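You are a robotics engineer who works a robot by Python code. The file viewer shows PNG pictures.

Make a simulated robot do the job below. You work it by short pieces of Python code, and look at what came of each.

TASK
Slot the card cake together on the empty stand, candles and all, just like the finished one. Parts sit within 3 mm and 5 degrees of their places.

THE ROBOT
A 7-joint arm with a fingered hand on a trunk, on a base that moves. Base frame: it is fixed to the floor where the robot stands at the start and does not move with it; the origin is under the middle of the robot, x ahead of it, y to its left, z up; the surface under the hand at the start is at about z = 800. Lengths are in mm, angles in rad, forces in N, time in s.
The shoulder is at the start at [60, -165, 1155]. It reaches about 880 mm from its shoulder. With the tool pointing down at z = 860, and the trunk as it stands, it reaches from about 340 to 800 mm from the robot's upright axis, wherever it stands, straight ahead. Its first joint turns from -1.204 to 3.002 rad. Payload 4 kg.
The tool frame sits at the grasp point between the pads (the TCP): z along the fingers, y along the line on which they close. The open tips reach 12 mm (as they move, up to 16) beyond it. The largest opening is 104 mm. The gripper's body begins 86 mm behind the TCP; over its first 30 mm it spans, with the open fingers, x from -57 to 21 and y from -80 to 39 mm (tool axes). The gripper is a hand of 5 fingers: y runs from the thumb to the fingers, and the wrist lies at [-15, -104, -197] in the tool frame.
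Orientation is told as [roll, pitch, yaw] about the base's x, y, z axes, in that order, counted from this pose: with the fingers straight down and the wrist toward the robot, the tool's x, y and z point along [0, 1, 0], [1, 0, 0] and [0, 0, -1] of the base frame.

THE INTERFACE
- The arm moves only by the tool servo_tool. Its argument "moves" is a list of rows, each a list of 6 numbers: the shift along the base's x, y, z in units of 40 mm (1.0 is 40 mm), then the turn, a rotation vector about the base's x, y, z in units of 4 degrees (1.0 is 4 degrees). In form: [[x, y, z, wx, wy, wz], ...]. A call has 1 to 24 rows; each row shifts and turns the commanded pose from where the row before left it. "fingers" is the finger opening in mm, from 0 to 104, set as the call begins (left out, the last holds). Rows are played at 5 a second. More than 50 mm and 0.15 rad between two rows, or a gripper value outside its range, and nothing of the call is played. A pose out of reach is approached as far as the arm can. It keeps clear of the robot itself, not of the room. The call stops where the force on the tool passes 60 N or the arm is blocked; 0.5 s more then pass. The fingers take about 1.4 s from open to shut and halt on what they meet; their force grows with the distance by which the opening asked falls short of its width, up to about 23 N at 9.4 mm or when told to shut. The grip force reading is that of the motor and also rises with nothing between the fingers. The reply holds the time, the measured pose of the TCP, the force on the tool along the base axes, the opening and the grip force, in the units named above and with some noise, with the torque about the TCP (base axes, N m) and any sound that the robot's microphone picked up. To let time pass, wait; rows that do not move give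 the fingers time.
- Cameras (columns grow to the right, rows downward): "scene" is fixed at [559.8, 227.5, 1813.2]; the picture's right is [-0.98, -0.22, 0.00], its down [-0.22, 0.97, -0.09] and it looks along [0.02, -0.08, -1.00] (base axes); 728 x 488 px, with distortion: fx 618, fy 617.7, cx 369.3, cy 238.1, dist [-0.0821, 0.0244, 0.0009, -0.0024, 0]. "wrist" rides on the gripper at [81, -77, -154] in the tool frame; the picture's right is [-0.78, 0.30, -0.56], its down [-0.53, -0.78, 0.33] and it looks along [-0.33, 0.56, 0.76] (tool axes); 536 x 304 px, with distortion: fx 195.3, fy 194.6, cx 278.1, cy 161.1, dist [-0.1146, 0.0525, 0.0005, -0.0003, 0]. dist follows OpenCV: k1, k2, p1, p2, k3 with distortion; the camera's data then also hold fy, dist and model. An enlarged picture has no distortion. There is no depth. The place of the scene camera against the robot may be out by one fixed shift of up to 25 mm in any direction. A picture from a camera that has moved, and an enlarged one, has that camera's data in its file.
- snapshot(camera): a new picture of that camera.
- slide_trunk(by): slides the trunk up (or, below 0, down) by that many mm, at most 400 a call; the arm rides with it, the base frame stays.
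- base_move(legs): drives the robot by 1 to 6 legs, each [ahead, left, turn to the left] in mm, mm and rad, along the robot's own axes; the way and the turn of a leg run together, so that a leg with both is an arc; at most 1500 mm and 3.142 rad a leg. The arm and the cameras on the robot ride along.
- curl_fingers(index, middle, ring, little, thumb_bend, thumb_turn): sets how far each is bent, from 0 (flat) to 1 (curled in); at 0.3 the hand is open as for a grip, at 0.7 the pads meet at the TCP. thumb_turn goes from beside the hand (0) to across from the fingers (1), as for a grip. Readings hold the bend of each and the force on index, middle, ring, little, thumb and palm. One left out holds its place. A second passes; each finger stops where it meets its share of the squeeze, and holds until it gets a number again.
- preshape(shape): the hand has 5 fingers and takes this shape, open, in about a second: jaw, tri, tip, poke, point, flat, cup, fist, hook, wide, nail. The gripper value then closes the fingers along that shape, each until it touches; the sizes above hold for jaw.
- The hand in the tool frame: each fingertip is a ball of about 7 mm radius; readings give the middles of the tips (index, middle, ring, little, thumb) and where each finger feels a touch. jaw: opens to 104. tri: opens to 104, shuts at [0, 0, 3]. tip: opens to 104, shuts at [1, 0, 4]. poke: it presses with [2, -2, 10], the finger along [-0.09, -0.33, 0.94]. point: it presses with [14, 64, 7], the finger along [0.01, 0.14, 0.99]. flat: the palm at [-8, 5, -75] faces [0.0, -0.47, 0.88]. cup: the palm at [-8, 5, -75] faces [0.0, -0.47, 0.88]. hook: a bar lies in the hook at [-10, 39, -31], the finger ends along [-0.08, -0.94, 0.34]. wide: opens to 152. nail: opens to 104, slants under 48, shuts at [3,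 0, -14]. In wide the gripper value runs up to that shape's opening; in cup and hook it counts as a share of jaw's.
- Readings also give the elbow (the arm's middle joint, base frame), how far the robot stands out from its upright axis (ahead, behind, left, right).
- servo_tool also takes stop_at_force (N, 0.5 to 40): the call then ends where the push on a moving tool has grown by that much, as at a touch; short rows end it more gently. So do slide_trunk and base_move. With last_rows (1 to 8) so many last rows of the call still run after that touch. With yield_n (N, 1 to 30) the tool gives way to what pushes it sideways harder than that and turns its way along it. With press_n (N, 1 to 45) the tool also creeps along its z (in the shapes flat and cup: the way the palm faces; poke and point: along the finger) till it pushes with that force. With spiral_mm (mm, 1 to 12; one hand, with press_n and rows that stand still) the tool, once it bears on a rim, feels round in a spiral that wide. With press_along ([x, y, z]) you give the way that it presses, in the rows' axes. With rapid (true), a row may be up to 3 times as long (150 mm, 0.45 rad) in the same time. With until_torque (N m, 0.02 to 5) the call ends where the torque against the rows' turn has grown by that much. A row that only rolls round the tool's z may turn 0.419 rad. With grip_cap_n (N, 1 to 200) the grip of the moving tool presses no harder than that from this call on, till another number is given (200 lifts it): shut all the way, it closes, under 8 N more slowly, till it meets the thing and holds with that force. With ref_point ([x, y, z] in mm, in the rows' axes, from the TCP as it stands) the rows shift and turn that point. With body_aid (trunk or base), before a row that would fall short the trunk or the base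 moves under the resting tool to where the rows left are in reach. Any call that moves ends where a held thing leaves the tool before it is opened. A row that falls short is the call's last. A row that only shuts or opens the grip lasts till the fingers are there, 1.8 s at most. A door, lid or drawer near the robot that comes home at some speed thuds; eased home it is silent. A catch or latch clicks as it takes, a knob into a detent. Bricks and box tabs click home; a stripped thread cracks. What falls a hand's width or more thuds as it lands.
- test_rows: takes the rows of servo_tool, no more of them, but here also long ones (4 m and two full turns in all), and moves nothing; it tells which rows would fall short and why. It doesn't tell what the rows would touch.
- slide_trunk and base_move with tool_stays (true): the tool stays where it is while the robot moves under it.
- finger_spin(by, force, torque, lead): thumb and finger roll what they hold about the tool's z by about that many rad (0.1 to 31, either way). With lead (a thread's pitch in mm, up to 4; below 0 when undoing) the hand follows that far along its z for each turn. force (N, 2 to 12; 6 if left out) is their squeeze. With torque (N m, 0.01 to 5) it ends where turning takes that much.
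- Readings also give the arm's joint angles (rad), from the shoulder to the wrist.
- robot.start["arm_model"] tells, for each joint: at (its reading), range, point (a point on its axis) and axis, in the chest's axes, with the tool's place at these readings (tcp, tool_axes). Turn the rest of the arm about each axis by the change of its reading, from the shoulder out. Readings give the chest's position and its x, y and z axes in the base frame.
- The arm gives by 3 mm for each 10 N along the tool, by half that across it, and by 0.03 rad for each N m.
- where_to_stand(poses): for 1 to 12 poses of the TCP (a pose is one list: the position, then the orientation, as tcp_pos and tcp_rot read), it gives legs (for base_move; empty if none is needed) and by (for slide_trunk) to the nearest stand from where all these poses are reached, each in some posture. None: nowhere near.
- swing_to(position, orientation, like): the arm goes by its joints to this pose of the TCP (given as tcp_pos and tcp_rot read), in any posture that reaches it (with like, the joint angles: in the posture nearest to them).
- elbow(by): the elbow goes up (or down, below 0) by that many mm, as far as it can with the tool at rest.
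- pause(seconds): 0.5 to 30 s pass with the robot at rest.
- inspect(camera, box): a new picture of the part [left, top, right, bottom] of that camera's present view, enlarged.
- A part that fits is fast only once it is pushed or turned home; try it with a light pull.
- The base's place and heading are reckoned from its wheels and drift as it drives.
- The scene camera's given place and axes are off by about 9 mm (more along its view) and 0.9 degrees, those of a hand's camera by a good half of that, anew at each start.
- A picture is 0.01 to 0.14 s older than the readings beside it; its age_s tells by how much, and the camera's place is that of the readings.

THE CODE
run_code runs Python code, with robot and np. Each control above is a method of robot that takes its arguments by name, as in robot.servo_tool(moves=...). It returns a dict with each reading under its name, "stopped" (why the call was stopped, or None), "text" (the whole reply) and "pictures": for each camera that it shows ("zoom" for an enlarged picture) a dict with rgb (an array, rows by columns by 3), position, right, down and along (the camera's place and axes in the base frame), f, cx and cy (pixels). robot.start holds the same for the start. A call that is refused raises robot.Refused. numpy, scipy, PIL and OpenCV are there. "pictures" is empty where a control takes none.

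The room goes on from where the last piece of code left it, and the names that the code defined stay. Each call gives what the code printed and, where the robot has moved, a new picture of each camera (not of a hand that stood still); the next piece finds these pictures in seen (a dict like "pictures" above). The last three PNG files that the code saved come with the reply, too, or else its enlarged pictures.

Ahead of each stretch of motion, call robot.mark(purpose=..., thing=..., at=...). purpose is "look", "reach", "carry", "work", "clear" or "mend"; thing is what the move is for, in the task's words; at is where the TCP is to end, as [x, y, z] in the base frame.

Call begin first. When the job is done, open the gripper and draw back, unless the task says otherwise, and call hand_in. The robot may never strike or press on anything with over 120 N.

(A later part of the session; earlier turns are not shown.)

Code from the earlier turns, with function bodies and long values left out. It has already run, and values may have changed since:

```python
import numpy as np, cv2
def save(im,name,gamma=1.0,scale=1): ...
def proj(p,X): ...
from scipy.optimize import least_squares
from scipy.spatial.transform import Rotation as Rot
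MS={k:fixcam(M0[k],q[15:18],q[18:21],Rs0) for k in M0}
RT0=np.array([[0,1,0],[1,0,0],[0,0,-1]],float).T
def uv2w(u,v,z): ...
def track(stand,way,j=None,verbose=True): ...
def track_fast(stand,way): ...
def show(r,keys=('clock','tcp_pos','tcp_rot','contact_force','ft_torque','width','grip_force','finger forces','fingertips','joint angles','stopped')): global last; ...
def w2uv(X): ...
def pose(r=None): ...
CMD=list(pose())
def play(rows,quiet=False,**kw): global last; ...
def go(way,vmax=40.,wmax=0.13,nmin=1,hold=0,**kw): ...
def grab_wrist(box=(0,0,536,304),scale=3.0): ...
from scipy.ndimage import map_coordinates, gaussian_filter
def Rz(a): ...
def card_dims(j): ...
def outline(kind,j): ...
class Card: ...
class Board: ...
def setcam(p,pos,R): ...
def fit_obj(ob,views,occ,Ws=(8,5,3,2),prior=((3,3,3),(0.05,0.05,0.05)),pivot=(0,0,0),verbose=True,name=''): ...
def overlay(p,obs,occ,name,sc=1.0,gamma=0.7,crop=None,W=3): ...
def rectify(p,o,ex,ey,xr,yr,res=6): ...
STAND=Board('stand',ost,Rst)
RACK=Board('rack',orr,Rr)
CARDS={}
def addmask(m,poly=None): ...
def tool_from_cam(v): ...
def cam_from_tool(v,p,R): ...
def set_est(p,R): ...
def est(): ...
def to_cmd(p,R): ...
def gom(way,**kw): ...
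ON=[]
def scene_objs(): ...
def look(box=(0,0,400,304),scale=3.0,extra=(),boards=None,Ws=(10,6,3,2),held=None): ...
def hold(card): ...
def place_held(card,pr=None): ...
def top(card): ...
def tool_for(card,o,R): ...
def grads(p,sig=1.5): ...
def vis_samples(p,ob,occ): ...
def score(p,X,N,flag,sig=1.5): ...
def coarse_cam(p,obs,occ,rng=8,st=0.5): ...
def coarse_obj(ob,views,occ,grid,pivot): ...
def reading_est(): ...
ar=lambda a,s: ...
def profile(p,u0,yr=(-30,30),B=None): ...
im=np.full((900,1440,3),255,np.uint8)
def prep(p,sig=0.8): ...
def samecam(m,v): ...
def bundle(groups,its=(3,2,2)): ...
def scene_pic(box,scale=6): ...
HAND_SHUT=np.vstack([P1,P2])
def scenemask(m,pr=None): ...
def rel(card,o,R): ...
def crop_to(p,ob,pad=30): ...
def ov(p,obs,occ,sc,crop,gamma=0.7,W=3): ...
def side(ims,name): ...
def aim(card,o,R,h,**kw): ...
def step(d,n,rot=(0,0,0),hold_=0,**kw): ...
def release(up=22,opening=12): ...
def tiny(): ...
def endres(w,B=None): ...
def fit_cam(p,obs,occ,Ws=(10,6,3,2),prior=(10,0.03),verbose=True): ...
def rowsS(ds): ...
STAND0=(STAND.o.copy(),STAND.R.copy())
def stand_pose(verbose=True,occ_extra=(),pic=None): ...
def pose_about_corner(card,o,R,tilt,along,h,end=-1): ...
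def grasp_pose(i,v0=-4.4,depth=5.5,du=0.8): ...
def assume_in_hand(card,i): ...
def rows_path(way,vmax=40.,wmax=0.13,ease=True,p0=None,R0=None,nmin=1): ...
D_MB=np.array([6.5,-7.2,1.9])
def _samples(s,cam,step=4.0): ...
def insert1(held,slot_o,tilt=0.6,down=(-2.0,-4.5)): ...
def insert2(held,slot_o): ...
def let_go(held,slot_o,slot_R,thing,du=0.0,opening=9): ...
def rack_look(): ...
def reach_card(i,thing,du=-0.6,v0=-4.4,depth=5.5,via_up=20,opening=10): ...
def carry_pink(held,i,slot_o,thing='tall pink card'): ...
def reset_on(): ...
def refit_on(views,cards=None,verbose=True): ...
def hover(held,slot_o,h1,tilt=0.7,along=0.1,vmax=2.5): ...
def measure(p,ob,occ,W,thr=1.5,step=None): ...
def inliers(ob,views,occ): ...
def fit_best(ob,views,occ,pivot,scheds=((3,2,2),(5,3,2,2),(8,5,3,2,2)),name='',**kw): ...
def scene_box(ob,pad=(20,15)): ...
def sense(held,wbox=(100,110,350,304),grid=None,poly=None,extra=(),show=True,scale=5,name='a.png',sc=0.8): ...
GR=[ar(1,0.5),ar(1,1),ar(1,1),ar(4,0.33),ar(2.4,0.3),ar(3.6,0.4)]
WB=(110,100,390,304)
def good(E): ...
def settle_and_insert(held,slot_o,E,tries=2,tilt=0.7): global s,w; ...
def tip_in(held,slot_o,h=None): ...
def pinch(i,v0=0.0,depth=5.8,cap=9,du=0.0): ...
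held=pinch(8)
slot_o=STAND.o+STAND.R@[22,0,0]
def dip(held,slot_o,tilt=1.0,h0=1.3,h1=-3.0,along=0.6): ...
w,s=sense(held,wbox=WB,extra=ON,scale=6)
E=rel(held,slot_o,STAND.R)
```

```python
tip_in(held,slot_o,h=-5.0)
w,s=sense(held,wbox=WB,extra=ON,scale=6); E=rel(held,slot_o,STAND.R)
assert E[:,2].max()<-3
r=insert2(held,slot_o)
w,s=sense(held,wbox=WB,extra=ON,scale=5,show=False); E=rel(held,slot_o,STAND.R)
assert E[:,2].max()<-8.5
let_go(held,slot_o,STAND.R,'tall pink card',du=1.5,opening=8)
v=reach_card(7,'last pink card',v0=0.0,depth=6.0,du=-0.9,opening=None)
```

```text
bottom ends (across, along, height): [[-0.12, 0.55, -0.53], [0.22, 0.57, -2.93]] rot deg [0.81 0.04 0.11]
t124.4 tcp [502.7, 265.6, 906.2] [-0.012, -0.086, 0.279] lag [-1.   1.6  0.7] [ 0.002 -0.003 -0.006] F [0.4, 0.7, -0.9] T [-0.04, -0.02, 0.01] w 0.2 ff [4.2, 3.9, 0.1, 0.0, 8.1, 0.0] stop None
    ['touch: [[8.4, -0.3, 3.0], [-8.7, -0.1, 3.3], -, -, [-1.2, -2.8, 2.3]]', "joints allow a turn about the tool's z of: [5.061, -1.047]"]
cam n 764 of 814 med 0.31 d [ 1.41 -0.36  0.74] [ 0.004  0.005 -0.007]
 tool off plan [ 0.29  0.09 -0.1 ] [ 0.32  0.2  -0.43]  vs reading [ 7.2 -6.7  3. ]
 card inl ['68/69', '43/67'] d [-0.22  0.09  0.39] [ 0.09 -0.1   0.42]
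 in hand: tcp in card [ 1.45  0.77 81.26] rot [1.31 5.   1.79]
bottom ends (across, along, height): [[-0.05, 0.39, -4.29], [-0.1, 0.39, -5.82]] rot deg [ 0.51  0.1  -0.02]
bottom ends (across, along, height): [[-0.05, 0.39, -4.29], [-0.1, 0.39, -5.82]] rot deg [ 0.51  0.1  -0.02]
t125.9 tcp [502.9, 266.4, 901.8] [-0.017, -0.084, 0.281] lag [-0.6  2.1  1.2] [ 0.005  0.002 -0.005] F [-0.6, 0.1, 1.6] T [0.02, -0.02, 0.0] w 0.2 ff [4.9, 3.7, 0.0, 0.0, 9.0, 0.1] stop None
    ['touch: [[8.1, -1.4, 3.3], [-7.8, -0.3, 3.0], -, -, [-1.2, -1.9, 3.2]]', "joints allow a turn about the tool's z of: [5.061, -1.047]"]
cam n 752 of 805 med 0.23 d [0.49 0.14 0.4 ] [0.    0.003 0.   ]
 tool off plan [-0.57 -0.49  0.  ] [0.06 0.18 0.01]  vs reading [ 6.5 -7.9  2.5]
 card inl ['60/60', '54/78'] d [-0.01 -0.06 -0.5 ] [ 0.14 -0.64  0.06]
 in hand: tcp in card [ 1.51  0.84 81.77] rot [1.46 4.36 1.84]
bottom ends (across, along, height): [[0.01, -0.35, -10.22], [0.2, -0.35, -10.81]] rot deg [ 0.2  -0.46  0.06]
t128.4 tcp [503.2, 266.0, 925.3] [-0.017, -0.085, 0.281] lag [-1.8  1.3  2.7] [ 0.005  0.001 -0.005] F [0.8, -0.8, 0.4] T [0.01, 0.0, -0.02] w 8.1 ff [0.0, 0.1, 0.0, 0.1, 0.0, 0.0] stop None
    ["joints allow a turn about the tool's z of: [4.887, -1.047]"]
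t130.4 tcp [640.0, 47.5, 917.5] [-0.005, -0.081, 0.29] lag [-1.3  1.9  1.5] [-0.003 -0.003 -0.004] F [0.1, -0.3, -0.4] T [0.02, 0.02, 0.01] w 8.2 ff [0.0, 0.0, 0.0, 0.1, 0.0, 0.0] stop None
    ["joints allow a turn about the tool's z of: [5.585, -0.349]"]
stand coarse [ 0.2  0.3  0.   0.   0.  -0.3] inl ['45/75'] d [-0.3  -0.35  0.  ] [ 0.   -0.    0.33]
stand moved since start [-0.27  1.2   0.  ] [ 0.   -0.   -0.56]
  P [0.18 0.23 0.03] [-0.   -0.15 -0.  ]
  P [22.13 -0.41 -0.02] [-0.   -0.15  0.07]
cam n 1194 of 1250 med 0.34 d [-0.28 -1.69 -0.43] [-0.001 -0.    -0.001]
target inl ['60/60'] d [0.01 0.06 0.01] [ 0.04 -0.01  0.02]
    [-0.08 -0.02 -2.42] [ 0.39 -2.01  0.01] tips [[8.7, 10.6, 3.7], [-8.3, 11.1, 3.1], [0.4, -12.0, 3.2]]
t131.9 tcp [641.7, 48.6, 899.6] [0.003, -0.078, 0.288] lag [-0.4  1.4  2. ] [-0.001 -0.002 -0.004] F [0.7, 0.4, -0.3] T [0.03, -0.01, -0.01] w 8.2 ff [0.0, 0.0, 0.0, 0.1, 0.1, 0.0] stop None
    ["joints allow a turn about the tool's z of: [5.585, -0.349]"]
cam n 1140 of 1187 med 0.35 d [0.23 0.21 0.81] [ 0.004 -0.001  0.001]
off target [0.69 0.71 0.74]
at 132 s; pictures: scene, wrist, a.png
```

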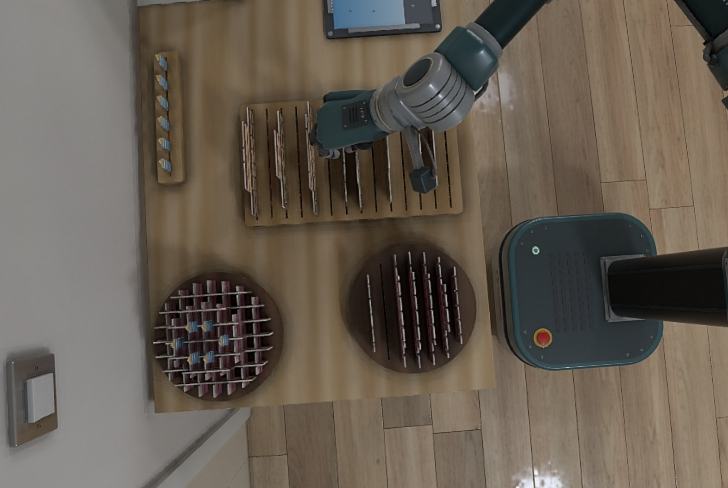

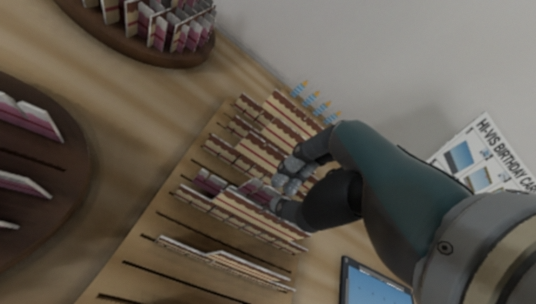

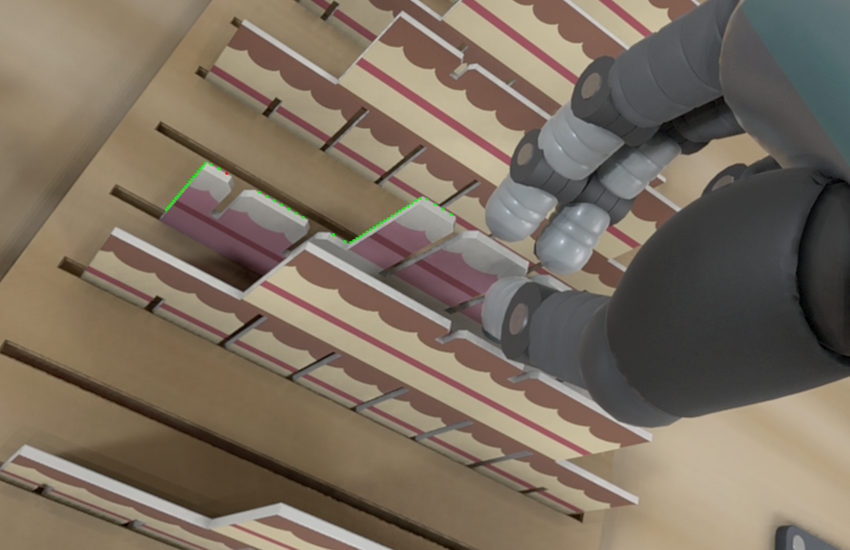

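```python
def set_stand(o,R):
    dR=R@STAND.R.T; o0=STAND.o.copy()
    for c_ in ON: c_.o=o+dR@(c_.o-o0); c_.R=dR@c_.R
    STAND.o,STAND.R=o.copy(),R.copy()
set_stand(STAND0[0]+STAND0[1]@[-0.18,1.25,0],STAND0[1]@Rz(np.radians(-0.59)))
held=pinch(7,depth=6.0); slot_o=STAND.o+STAND.R@[44,0,0]
r=carry_pink(held,7,slot_o,'last pink card')
GR=[ar(1,0.5),ar(1,1),ar(1,1),ar(3,0.33),ar(1.8,0.2),ar(2.4,0.3)]
w,s=sense(held,wbox=WB,grid=GR,extra=ON); E=rel(held,slot_o,STAND.R)
refit_on([w,s])
```

```text
t133.8 tcp [640.8, 47.7, 899.4] [0.003, -0.078, 0.288] lag [-1.7  1.1  2.6] [-0.001 -0.002 -0.004] F [-0.1, 0.6, -0.1] T [-0.01, 0.04, 0.01] w 0.0 ff [4.5, 3.5, 0.1, 0.0, 8.0, 0.0] stop None
    ['mean force: [0.3, -0.05, 0.03]', 'touch: [[8.3, 0.9, 3.5], [-8.5, 0.4, 2.8], -, -, [0.4, -0.9, 3.3]]', "joints allow a turn about the tool's z of: [5.585, -0.349]"]
[[7.7, 6.6, 4.1], [-8.7, 5.7, 2.2], [-25.6, -7.5, -60.6], [-35.2, -6.7, -67.5], [0.1, -5.3, 3.6]]
t137.3 tcp [521.6, 271.3, 919.4] [0.003, -0.077, 0.311] lag [-2.4  0.7 -0.1] [-0.001 -0.001 -0.004] F [1.2, -0.3, -0.3] T [-0.02, 0.01, 0.01] w 0.0 ff [4.0, 3.7, 0.0, 0.1, 8.0, 0.0] stop None
    ['touch: [[8.0, 1.6, 4.1], [-9.4, 0.8, 3.1], -, -, [-0.3, -1.2, 2.8]]', "joints allow a turn about the tool's z of: [5.061, -0.873]"]
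cam n 829 of 878 med 0.36 d [-0.31 -0.26 -0.59] [ 0.001 -0.001 -0.001]
 tool off plan [ 1.03 -0.2  -0.46] [ 0.01 -0.08 -0.05]  vs reading [ 7.5 -7.1  1.4]
 coarse [-1.   0.   1.  -1.7 -0.4  1.2] inl ['85/89', '75/82'] d [ 0.57 -0.52 -0.76] [ 0.35  0.13 -0.09]
 in hand: tcp in card [ 0.17 -0.08 82.09] rot [-1.47  4.36  1.12]
bottom ends (across, along, height): [[-1.91, -2.55, 3.98], [0.98, -2.48, 7.54]] rot deg [-1.34 -0.13  1.09]
  P [65.77 -0.14 -0.  ] [-0.  0.  0.]
  P [-66.01  -0.27   2.44] [0.   0.07 0.  ]
  P [-44.01   0.25  -0.01] [ 0.   -0.03 -0.01]
  P [-22.06   0.32   0.13] [ 0.   -0.02 -0.05]
  P [-0.05  0.19  0.15] [ 0.   -0.07 -0.04]
  P [21.99 -0.39  0.13] [ 0.13 -0.13  0.06]
at 137 s; pictures: scene, wrist, a.png
```

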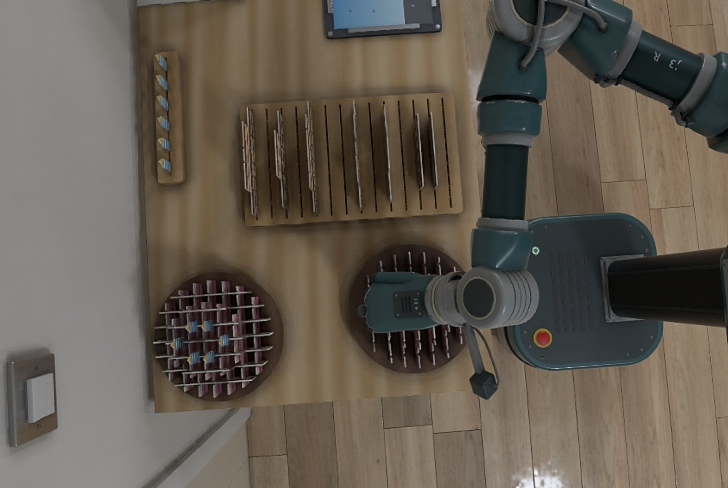

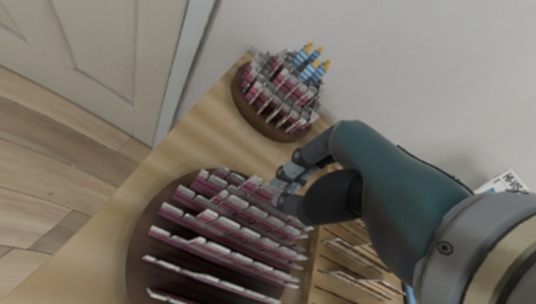

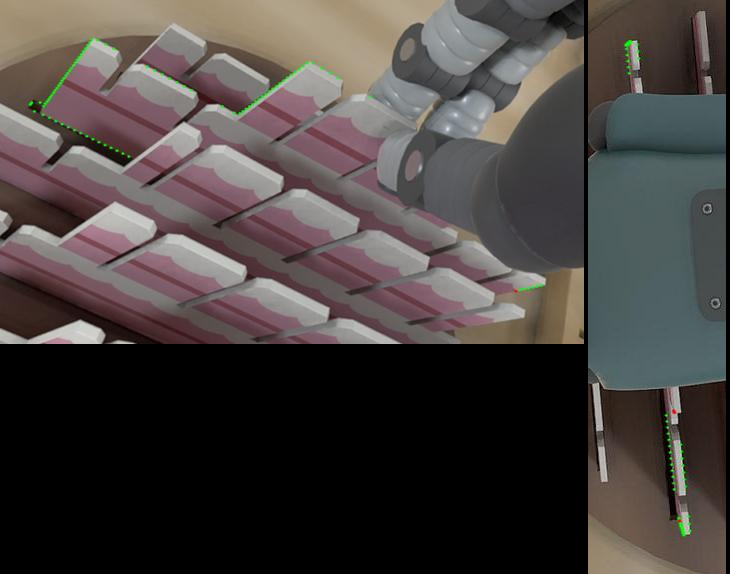

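```python
reset_on()
hover(held,slot_o,2.2,tilt=1.0,along=0.6)
w,s=sense(held,wbox=WB,extra=ON,scale=6); E=rel(held,slot_o,STAND.R)
dip(held,slot_o)
w,s=sense(held,wbox=WB,extra=ON,scale=6); E=rel(held,slot_o,STAND.R)
```

```text
bottom ends (across, along, height): [[-1.91, -2.55, 3.98], [0.98, -2.48, 7.54]] rot deg [-1.34 -0.13  1.09]
t138.7 tcp [523.1, 271.6, 918.5] [0.04, -0.081, 0.287] lag [-1.8  1.4  1.2] [-0.003 -0.009 -0.006] F [-0.3, 0.2, 0.2] T [-0.01, 0.0, 0.04] w 0.0 ff [4.4, 3.9, 0.0, 0.0, 8.5, 0.0] stop None
    ['touch: [[8.6, 0.0, 3.0], [-7.9, 2.0, 3.9], -, -, [-0.2, -1.3, 3.4]]', "joints allow a turn about the tool's z of: [5.061, -1.047]"]
cam n 816 of 843 med 0.35 d [-1.04  1.37 -2.1 ] [-0.005 -0.005 -0.002]
 tool off plan [0.69 0.61 1.77] [-0.38 -0.2  -0.1 ]  vs reading [ 7.4 -7.   1.9]
 card inl ['32/94', '16/94'] d [-1.04  0.21  1.04] [ 1.93 -1.52  1.36]
 in hand: tcp in card [ 1.26 -0.23 81.04] rot [0.52 2.88 2.42]
bottom ends (across, along, height): [[0.57, 3.69, 9.8], [4.02, 3.88, 3.07]] rot deg [ 2.55 -1.73  1.26]
t140.8 tcp [524.4, 271.2, 911.2] [0.016, -0.046, 0.271] lag [-1.2  1.9  1.9] [-0.001 -0.002 -0.002] F [-0.4, -0.4, 0.2] T [0.01, -0.03, -0.06] w 0.0 ff [4.7, 3.8, 0.1, 0.0, 8.6, 0.1] stop None
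    ['touch: [[9.1, -0.3, 3.9], [-9.5, 1.4, 4.1], -, -, [0.2, -1.4, 3.8]]', "joints allow a turn about the tool's z of: [5.061, -1.047]"]
cam n 848 of 884 med 0.52 d [ 0.32 -1.08  1.19] [0.003 0.003 0.002]
 tool off plan [-0.03 -0.34  0.72] [0.22 0.08 0.14]  vs reading [ 6.9 -7.9  1.9]
 card inl ['76/79', '59/87'] d [ 0.69  0.11 -0.87] [1.3  0.52 0.08]
 in hand: tcp in card [ 0.53 -0.24 81.91] rot [1.82 3.42 2.47]
bottom ends (across, along, height): [[-0.56, 2.24, 1.63], [0.01, 2.39, -5.08]] rot deg [2.52 0.61 0.23]
at 141 s; pictures: scene, wrist, a.png
```

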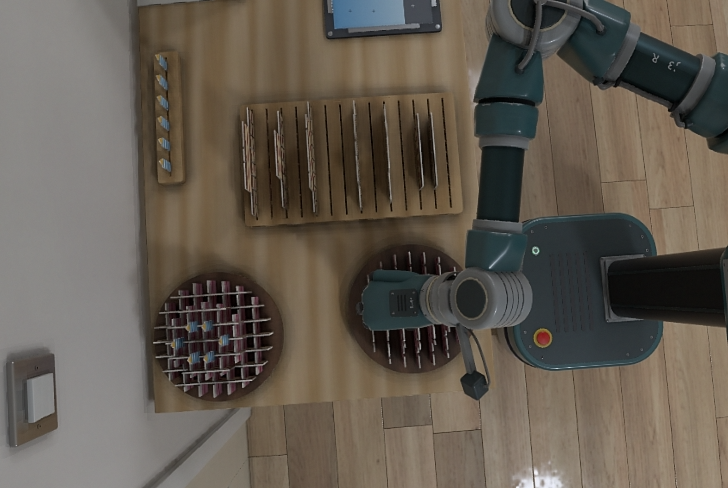

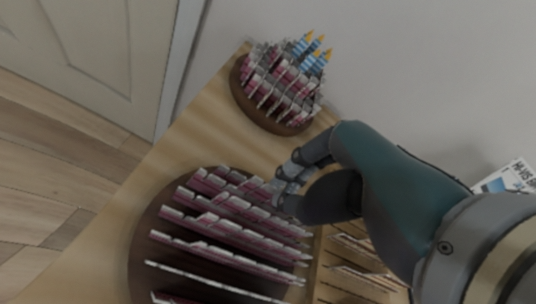

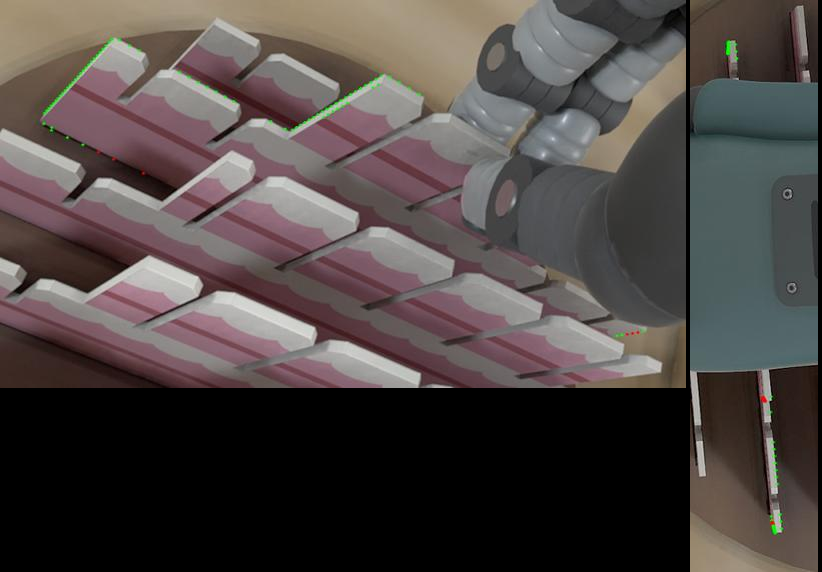

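```python
def quality(ob,p,occ):
    m=measure(p,ob,occ,3); return 0 if not m else (np.abs(m['off'])<0.8).sum()/m['n']
_sense1=sense
def sense(held,**kw):
    pr=(held.ho.copy(),held.hR.copy())
    w,s=_sense1(held,**kw); held.q=quality(held,w,scene_objs())
    if held.q<0.85:
        cur=(inliers(held,[w,s],scene_objs()),held.o.copy(),held.R.copy())
        for views in ([w],[w,s]):
            held.ho,held.hR=pr; place_held(held); pv=(est()[0]+est()[1]@[0,0,3.5]-held.o)@held.R
            d=coarse_obj(held,views,scene_objs(),[ar(0.6,0.6),ar(0.8,0.8),ar(0.8,0.8),ar(4.5,0.25),ar(2.5,0.25),ar(4,0.25)],pv)
            fit_best(held,[w,s],scene_objs(),pv,name=' retry %s'%d[0].round(1)); sc=inliers(held,[w,s],scene_objs())
            if sc>cur[0]: cur=(sc,held.o.copy(),held.R.copy())
            if quality(held,w,scene_objs())>0.9: break
        held.o,held.R=cur[1:]; hold(held); held.q=quality(held,w,scene_objs())
        print(' in hand: tcp in card',((est()[0]-held.o)@held.R).round(2),'rot',np.degrees(Rot.from_matrix(RT0@held.hR).as_rotvec()).round(2),'q',round(held.q,2))
        side([ov(w,[held],scene_objs()+[held],0.8,crop_to(w,held,50)),ov(s,[held],scene_objs(),0.8,crop_to(s,held,50))],'a.png')
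    return w,s
tip_in(held,slot_o,h=-5.0)
w,s=sense(held,wbox=WB,extra=ON,scale=6); E=rel(held,slot_o,STAND.R)
```

```text
bottom ends (across, along, height): [[-0.56, 2.24, 1.63], [0.01, 2.39, -5.08]] rot deg [2.52 0.61 0.23]
t142.9 tcp [524.5, 273.6, 907.0] [-0.022, -0.056, 0.271] lag [-0.1  3.5  1.3] [ 0.003  0.001 -0.   ] F [0.5, -0.1, -1.3] T [-0.01, 0.03, 0.01] w 0.0 ff [4.5, 4.0, 0.1, 0.1, 8.7, 0.0] stop None
    ['touch: [[9.5, -0.2, 3.0], [-9.2, 0.7, 3.0], -, -, [0.0, -1.5, 3.8]]', "joints allow a turn about the tool's z of: [5.061, -1.047]"]
cam n 871 of 909 med 0.54 d [ 1.01 -0.1   0.4 ] [0.    0.006 0.002]
 tool off plan [ 0.43  0.44 -0.28] [0.11 0.32 0.11]  vs reading [ 6.1 -8.9  2.3]
 card inl ['56/69', '54/62'] d [-0.36  0.05  0.66] [-0.43 -0.19 -0.06]
 in hand: tcp in card [ 0.9  -0.31 81.25] rot [1.39 3.22 2.42]
 retry [-0.6 -0.8 -0.8  0.5  1.5 -1.5] inl ['56/69', '54/62'] d [0.18 0.87 1.46] [-0.93 -1.7   1.43]
 retry [ 0.   0.   0.  -0.5  0.2 -0.2] inl ['56/69', '54/62'] d [-0.37  0.04  0.65] [ 0.07 -0.44  0.19]
 in hand: tcp in card [ 0.9  -0.31 81.25] rot [1.39 3.23 2.42] q 0.81
bottom ends (across, along, height): [[-0.21, -0.45, -5.28], [-0.07, -0.45, -4.69]] rot deg [-0.22  0.13  0.05]
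at 143 s; pictures: scene, wrist, a.png
```

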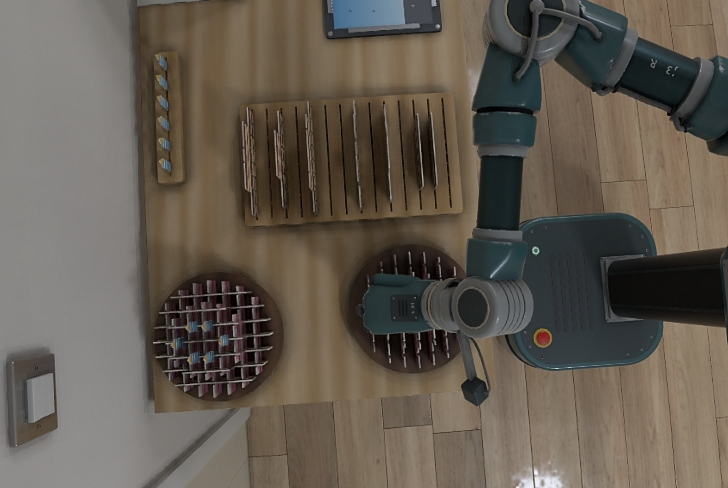

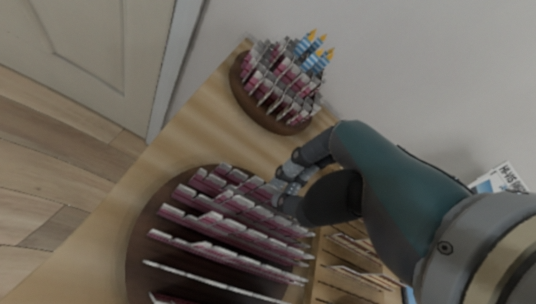

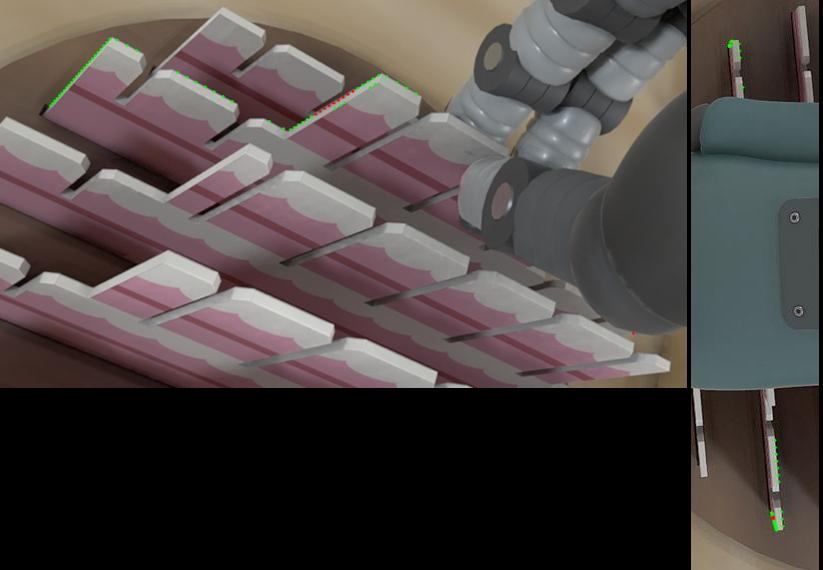

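```python
r=insert2(held,slot_o)
w,s=sense(held,wbox=WB,extra=ON,scale=5,show=False); E=rel(held,slot_o,STAND.R)
assert E[:,2].max()<-8.3
let_go(held,slot_o,STAND.R,'last pink card',du=1.5,opening=8)
# rim template from the first picture of the empty stand
p_=MS['stand']; prep(p_); RIM=[]
for a in np.arange(0,2*np.pi,np.radians(2)):
    e=np.array([np.cos(a),np.sin(a),0]); rr=np.arange(100,106,0.05); uv=proj(p_,STAND0[0]+(rr[:,None]*e)@STAND0[1].T)
    im=gaussian_filter(p_['rgb'][...,1].astype(np.float32),0.8) if a==0 else im
    pr=map_coordinates(im,[uv[:,1],uv[:,0]],order=1); g=np.gradient(gaussian_filter(pr,2)); k=g.argmax()
    if g[k]>0.5: RIM.append([*(rr[k]*e),-e[1],e[0],0,*e,1])
RIM=np.array(RIM); print(len(RIM),np.percentile(np.hypot(RIM[:,0],RIM[:,1]),[5,25,50,75,95]))
class Rim:
    kind='rim'
    def __init__(s): s.o,s.R=STAND.o.copy(),STAND.R.copy()
    def samples(s,cam,step=None): return RIM
    def hides(s,cam,X,**k): return np.zeros(len(X),bool)
def stand_pose(pic=None,occ_extra=()):
    s_=pic or scenemask(scene_pic([335,230,490,385])); rim=Rim(); o0,R0=STAND.o.copy(),STAND.R.copy(); occ=scene_objs()+list(occ_extra)
    x=np.zeros(3)
    for W in (8,4,3,2):
        obs=[rim]+[c_ for c_ in ON if c_.kind=='P']; ms=[(o,measure(s_,o,occ,W)) for o in obs]; ms=[(o,m) for o,m in ms if m and len(m['w'])]
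        Ls=[(m['L']@o.R.T+o.o-STAND.o)@STAND.R for o,m in ms]
        def f(x):
            o=o0+R0@[x[0],x[1],0]; R=R0@Rz(x[2]/100)
            return np.concatenate([((proj(s_,L@R.T+o)-m['uv'])*m['N']).sum(1)*m['w']*(1 if ob is rim else 0.4) for L,(ob,m) in zip(Ls,ms)])
        x=least_squares(f,x,loss='cauchy',f_scale=max(0.5,W/4)).x; set_stand(o0+R0@[x[0],x[1],0],R0@Rz(x[2]/100)); rim.o,rim.R=STAND.o.copy(),STAND.R.copy()
    print('stand moved since start',((STAND.o-STAND0[0])@STAND0[1]).round(2),np.degrees(Rot.from_matrix(STAND0[1].T@STAND.R).as_rotvec()).round(2),'rim n',len(ms[0][1]['w']))
    return s_
v=reach_card(2,'short brown card',v0=-34.5,depth=5.5,du=2.4,opening=None)
```

```text
bottom ends (across, along, height): [[-0.21, -0.45, -5.28], [-0.07, -0.45, -4.69]] rot deg [-0.22  0.13  0.05]
t144.2 tcp [523.4, 273.1, 902.8] [-0.024, -0.062, 0.271] lag [-1.1  3.   2.1] [-0.002 -0.004  0.001] F [0.6, 0.1, 0.6] T [0.03, 0.03, 0.03] w 0.0 ff [4.5, 4.2, 0.0, 0.1, 8.9, 0.0] stop None
    ['touch: [[8.8, 0.1, 3.1], [-9.2, 0.1, 2.7], -, -, [0.0, -1.2, 3.0]]', "joints allow a turn about the tool's z of: [5.061, -1.047]"]
cam n 794 of 881 med 0.42 d [-1.31 -0.18 -0.66] [-0.001 -0.006  0.001]
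 tool off plan [0.54 0.11 0.08] [-0.14 -0.34  0.06]  vs reading [ 7.6 -8.1  1.5]
 card inl ['64/64', '51/55'] d [ 0.   -0.16 -0.15] [ 0.18  0.79 -0.02]
 in hand: tcp in card [ 0.85 -0.14 81.4 ] rot [1.55 4.02 2.4 ]
bottom ends (across, along, height): [[-0.17, -0.09, -9.99], [-0.07, -0.09, -10.11]] rot deg [0.05 0.45 0.04]
t146.4 tcp [524.8, 272.3, 924.5] [-0.024, -0.062, 0.273] lag [-1.2  1.8  1.8] [-0.002 -0.004  0.003] F [0.2, -0.1, 0.5] T [0.02, 0.02, 0.0] w 8.2 ff [0.1, 0.1, 0.0, 0.1, 0.0, 0.0] stop None
    ["joints allow a turn about the tool's z of: [5.061, -1.047]"]
178 [101.7   101.8   101.975 103.337 105.407]
t148.8 tcp [536.1, -20.1, 867.5] [0.008, -0.076, 0.285] lag [-2.3  0.7  0.6] [ 0.004 -0.001 -0.002] F [-0.7, -0.1, 0.2] T [0.01, -0.03, -0.01] w 8.2 ff [0.0, 0.0, 0.0, 0.0, 0.0, 0.0] stop None
    ["joints allow a turn about the tool's z of: [5.585, -0.524]"]
stand moved since start [-0.22  1.25  0.  ] [ 0.    0.   -0.54] rim n 177
  P [22.04 -0.47 -0.03] [ 0.   -0.14 -0.  ]
  P [44.01  0.17 -0.04] [-0.   -0.12  0.04]
cam n 985 of 1116 med 0.42 d [-1.67  1.01 -0.92] [-0.003 -0.001 -0.002]
target inl ['57/97'] d [0.01 0.05 0.01] [ 0.01  1.32 -0.03]
    [  0.26  -0.23 -12.09] [ 0.01  1.16 -0.04] tips [[9.0, 11.5, 3.9], [-9.1, 11.5, 2.9], [0.0, -10.6, 3.0]]
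t150.4 tcp [539.8, -17.4, 849.8] [-0.003, -0.076, 0.283] lag [-2.4  2.4  0.1] [-0.002 -0.001 -0.008] F [0.3, -0.4, 0.5] T [-0.03, -0.03, -0.01] w 8.2 ff [0.1, 0.0, 0.0, 0.0, 0.0, 0.0] stop None
    ["joints allow a turn about the tool's z of: [5.585, -0.524]"]
cam n 808 of 922 med 0.5 d [1.35 0.75 0.42] [-0.004  0.004 -0.003]
off target [ 0.49 -0.35  0.16]
at 150 s; pictures: scene, wrist, a.png
```

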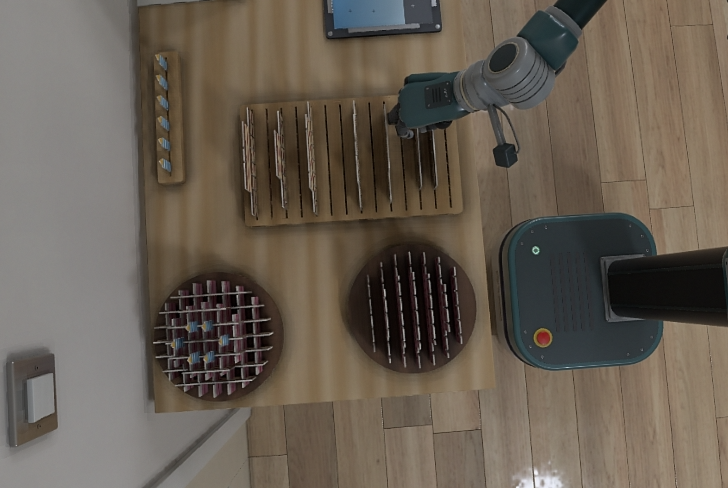

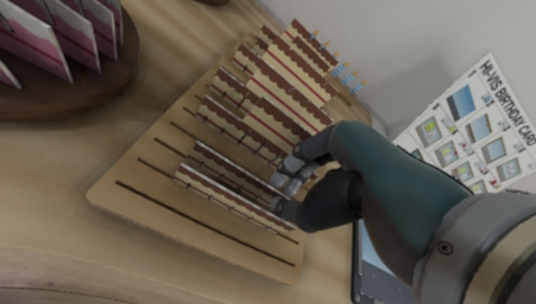

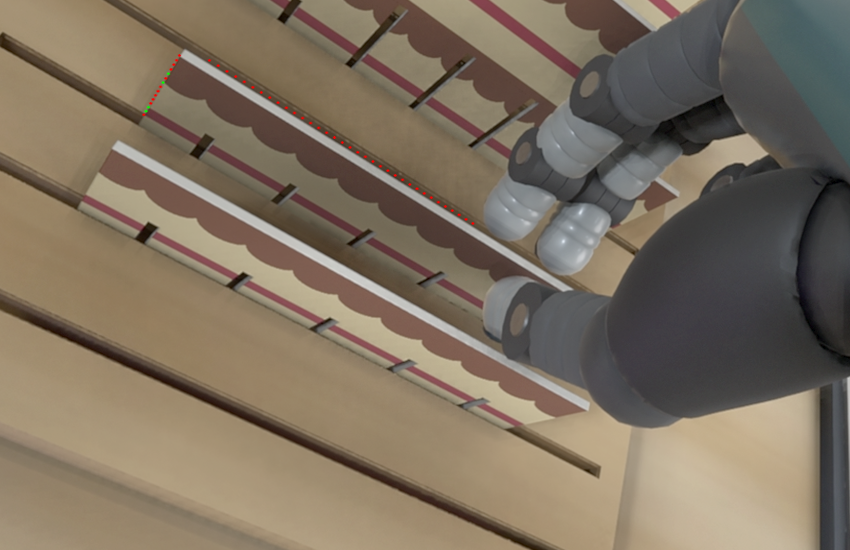

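```python
so=stand_pose(); refit_on([so])
sr=scenemask(scene_pic([370,85,475,230]))
for i in (1,2):
    c=CARDS[i]; c.R=RACK.R.copy(); c.o=RACK.o+RACK.R@[(i-6.5)*24,-0.3,-12.1]
    print(coarse_obj(c,[v,sr],scene_objs(),[[0],ar(2,0.5),[0],[0],ar(3,0.2),[0]],(0,0,6)))
    fit_obj(c,[v,sr],scene_objs(),Ws=(3,2),prior=((0.3,3,1),(0.003,0.05,0.003)),name=str(i))
    print('   ',((c.o-RACK.o)@RACK.R-[(i-6.5)*24,0,0]).round(2),np.degrees(Rot.from_matrix(RACK.R.T@c.R).as_rotvec()).round(2))
print(((est()[0]-CARDS[2].o)@RACK.R).round(2))
overlay(so,ON,scene_objs(),'a.png',1.0)
```

```text
stand moved since start [-0.22  1.24  0.  ] [ 0.    0.   -0.55] rim n 176
  P [65.93 -0.63  0.01] [ 0.   -0.14  0.  ]
  P [-66.    -0.39  -0.06] [ 0.   -0.07 -0.12]
  P [-43.91   0.31  -0.01] [ 0.   -0.13 -0.03]
  P [-21.89   0.31   0.  ] [ 0.   -0.13 -0.01]
  P [0.13 0.18 0.06] [-0.   -0.16 -0.02]
  P [22.03 -0.48 -0.06] [ 0.   -0.13 -0.  ]
  P [44.01  0.19 -0.05] [-0.   -0.12  0.05]
(array([0., 0., 0., 0., 0., 0.]), np.float64(172.01811536284572))
1 inl ['90/92', '83/83'] d [ 0.04 -0.01 -0.01] [ 0.05 -0.04 -0.02]
    [  0.04  -0.31 -12.11] [ 0.05 -0.04 -0.02]
(array([0. , 0. , 0. , 0. , 0.6, 0. ]), np.float64(167.34910456284837))
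2 inl ['87/89', '83/83'] d [ 0.39 -0.14 -0.03] [ 0.01 -0.63 -0.  ]
    [  0.32  -0.44 -12.14] [ 0.01 -0.03 -0.  ]
[  2.3  -34.64  43.08]
at 150 s; pictures: a.png
```

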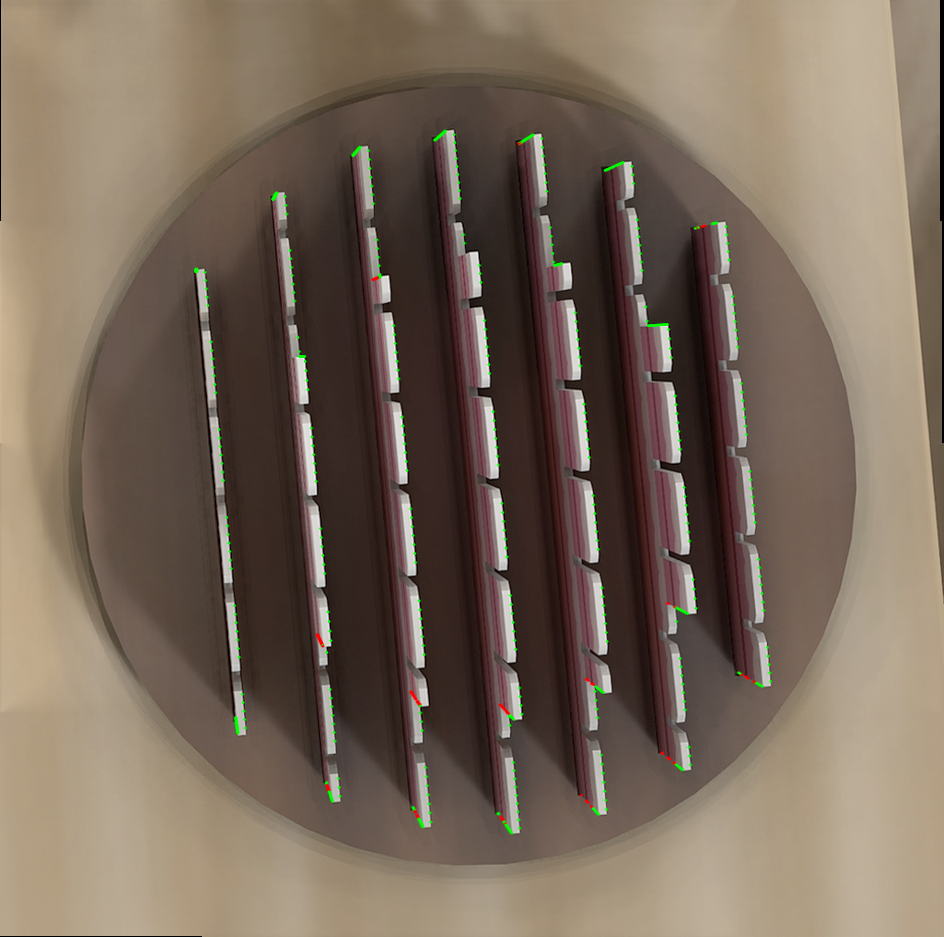

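```python
r=play([np.r_[RACK.R@[-1.0,0,-0.2]/40,0,0,0].tolist()]*2+[[0]*6]*2,fingers=0,grip_cap_n=9); print(r['fingertips'])
held=CARDS.pop(2); held.zmin=None; assume_in_hand(held,2)
def RB(): return STAND.R@Rz(-np.pi/2)
def brown_path(held,slot_o,hover_h,side_off=-12):
    o=held.o.copy(); o[2]=RACK.o[2]
    r1=np.r_[0,0,17/40,0,0,0]; r1=[(r1*k).tolist() for k in (0.15,0.33,0.52)]
    p0=CMD[0]+[0,0,17]
    Rm=lambda f:Rz(f*(Rot.from_matrix(RB()@RACK.R.T).as_rotvec()[2]))@RACK.R
    w2=o+RACK.R@[0,35,88]; w4=slot_o+STAND.R@[0,side_off,max(hover_h+22,98)]
    way=[tool_for(held,o+RACK.R@[0,8,55],RACK.R),tool_for(held,w2,Rm(0.08)),tool_for(held,(w2+w4)/2+[0,0,12],Rm(0.6)),tool_for(held,w4,RB()),tool_for(held,slot_o+[0,0,hover_h],RB())]
    return r1+rows_path([to_cmd(*x) for x in way],vmax=36,wmax=0.135,p0=p0)
slot_o=STAND.o+STAND.R@[0,-66,0]
rows=brown_path(held,slot_o,60); print(len(rows))
print(robot.test_rows(moves=rows[:24])['text']); tiny()
```

```text
t151.7 tcp [538.5, -18.0, 851.5] [-0.001, -0.076, 0.283] lag [-1.8  2.4  2.2] [-0.001  0.    -0.008] F [0.0, -0.3, -0.4] T [-0.02, 0.01, -0.02] w 0.0 ff [3.9, 3.5, 0.1, 0.0, 7.3, 0.0] stop None
    ['mean force: [-0.18, 0.14, 0.17]', 'touch: [[8.1, 1.4, 3.0], [-8.3, 0.8, 3.3], -, -, [-0.4, -0.9, 3.0]]', "joints allow a turn about the tool's z of: [5.585, -0.524]"]
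[[8.2, 6.3, 3.9], [-8.2, 6.8, 3.3], [-25.8, -6.6, -60.8], [-36.2, -8.5, -66.7], [0.0, -5.7, 3.5]]
22
every row is in reach
fingertips at the last pose, as now bent (base frame): [[480.0, 182.0, 921.0], [464.0, 176.0, 922.0], [443.0, 189.0, 985.0], [432.0, 187.0, 991.0], [468.0, 191.0, 921.0]]
at 152 s; pictures: scene, wrist, a.png
```

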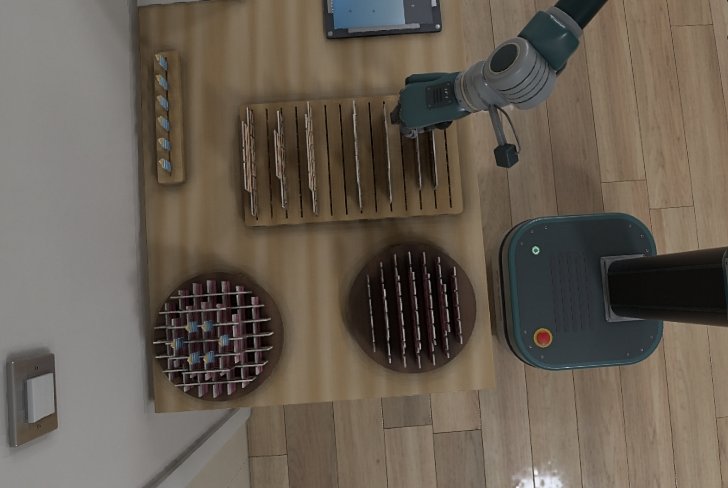

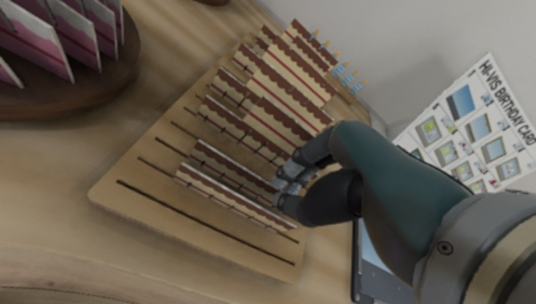

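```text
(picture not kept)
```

```python
robot.mark(purpose='carry',thing='short brown card',at=(tool_for(held,slot_o+[0,0,16],RB())[0]-D_MB).tolist())
rows=brown_path(held,slot_o+STAND.R@[0,-4,0],60)
r=play(rows); print(r['joint angles'],r['elbow'])
set_est(*reading_est())
w=addmask(grab_wrist((60,40,400,304),4),HAND_SHUT); cam_from_tool(w,*est()); place_held(held)
occ=scene_objs()+[held]
print(coarse_cam(w,ON+[RACK],occ,rng=7,st=0.5))
fit_cam(w,ON+[RACK,STAND],occ,Ws=(5,3,2,2),prior=(5,0.02))
set_est(*tool_from_cam(w)); place_held(held); print('vs reading',est()[0]-pose()[0])
overlay(w,ON+[RACK,held],occ,'a.png',1.0)
```

```text
t156.7 tcp [471.3, 182.2, 926.2] [0.0, -0.076, -1.255] lag [-1.7  2.4  2.5] [-0.004 -0.001  0.001] F [-0.3, -0.4, -0.2] T [0.0, 0.02, -0.02] w 0.0 ff [3.4, 3.5, 0.1, 0.0, 6.9, 0.1] stop None
    ['touch: [[8.6, 1.4, 2.9], [-8.8, 0.8, 2.1], -, -, [-0.3, -0.8, 3.0]]', "joints allow a turn about the tool's z of: [3.491, -2.443]"]
[1.929, 0.255, -2.105, 1.826, -1.438, 1.792, -0.168] [433.7, 5.4, 1261.4]
(array([ 0.5, -1. ,  0. ]), np.float64(1000.0253201781076))
cam n 1141 of 1302 med 0.35 d [ 0.96  0.6  -1.11] [-0.003  0.004 -0.002]
vs reading [ 7.144 -7.871  1.296]
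at 157 s; pictures: scene, wrist, a.png
```

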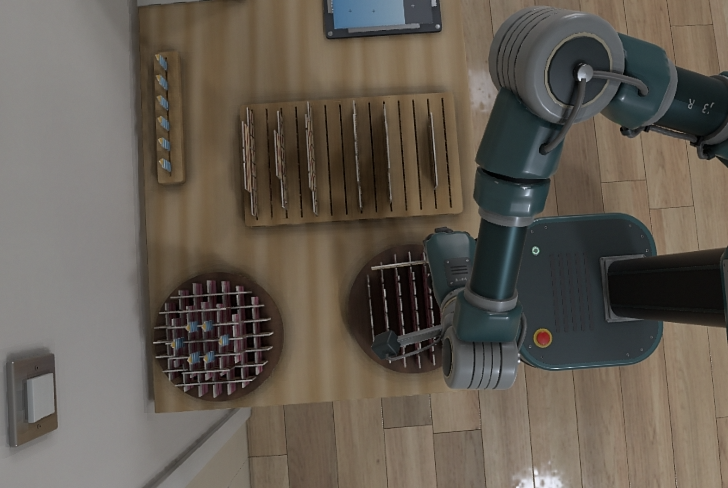

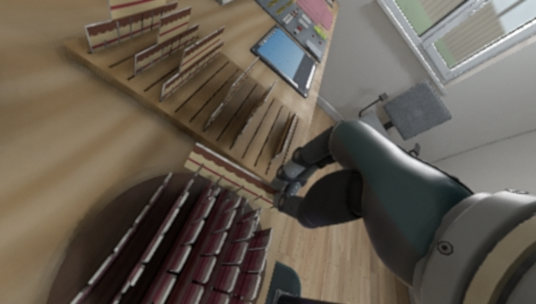

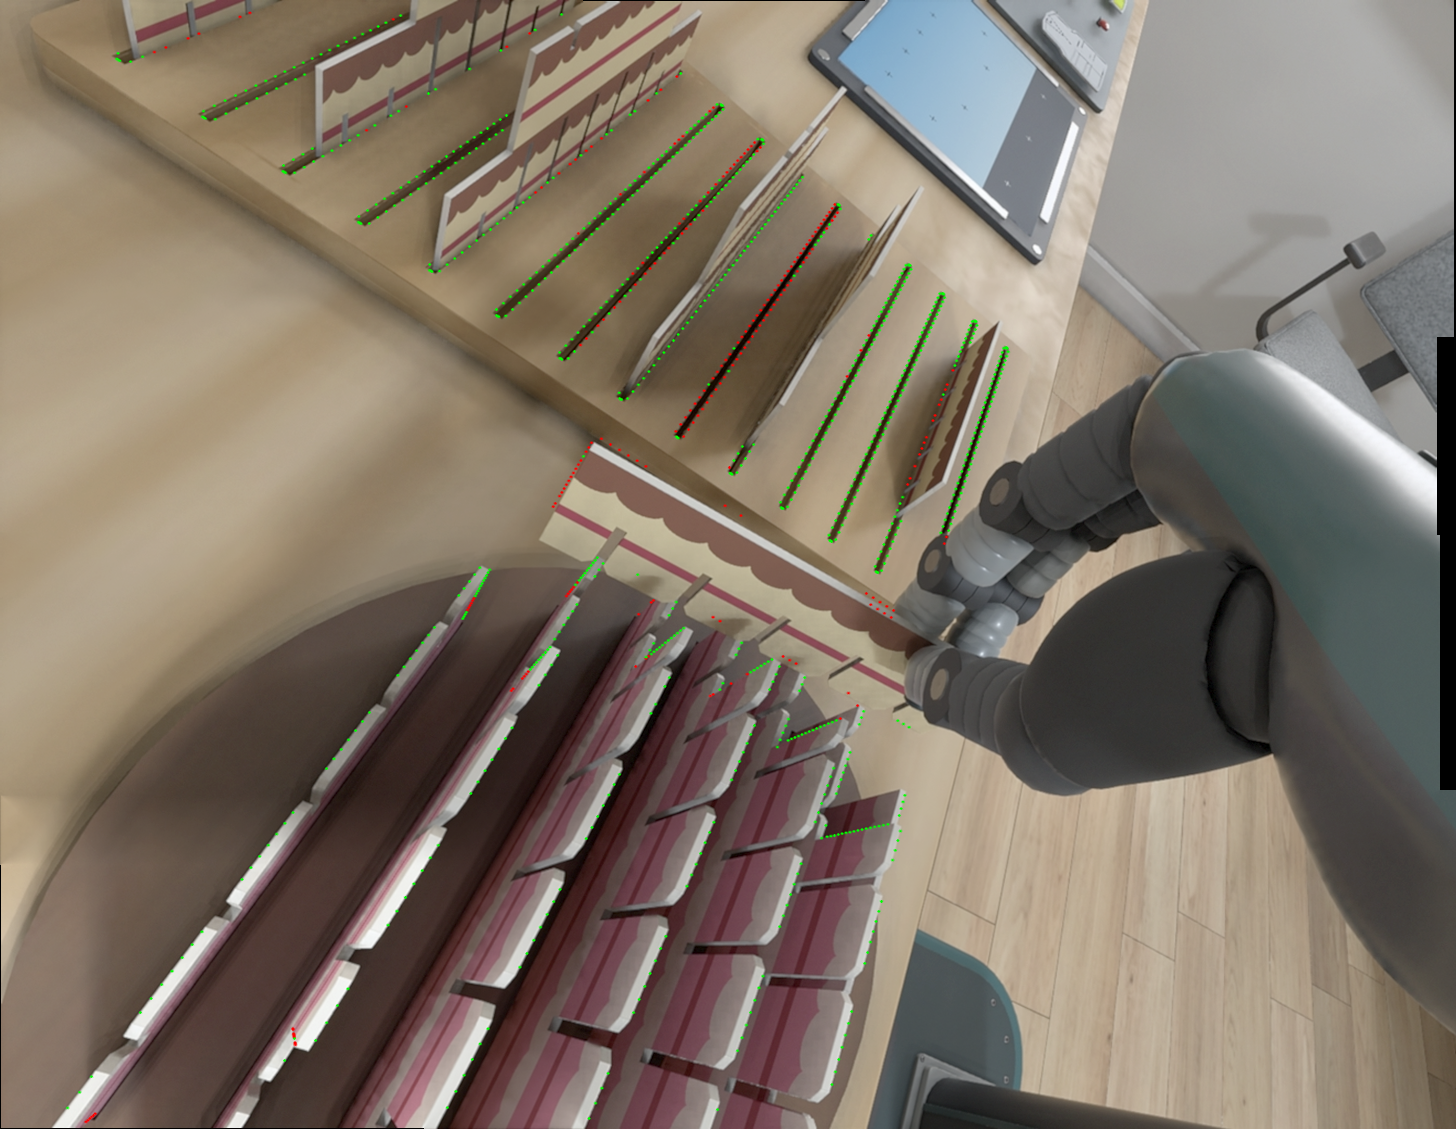

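```python
WBB=(130,90,350,304)
GRB=[ar(1,0.5),ar(1,1),ar(1,1),ar(3,0.33),ar(2.4,0.3),ar(3,0.3)]
w,s=sense(held,wbox=WBB,grid=GRB,extra=ON,scale=6); E=rel(held,slot_o,RB())
a=rectify(w,held.o-held.R[:,0],-held.R[:,1],held.R[:,2],(-65,45),(-6,50),12)
save(a,'b.png',0.7)
```

```text
cam n 859 of 970 med 0.34 d [ 0.06 -0.67  0.16] [ 0.001 -0.     0.   ]
 tool off plan [ 0.02 -0.17  0.06] [ 0.04 -0.02  0.  ]  vs reading [ 7.2 -8.   1.4]
 coarse [ 0.5 -1.  -1.  -0.   1.8  2.1] inl ['122/136', '111/112'] d [-0.5   0.49  1.02] [-1.04 -0.19 -0.35]
 in hand: tcp in card [  0.53 -34.17  42.65] rot [-0.86  5.81  1.99]
bottom ends (across, along, height): [[-0.32, 0.97, 60.08], [4.07, 1.07, 62.41]] rot deg [-1.18  1.43  2.15]
at 157 s; pictures: a.png, b.png
```

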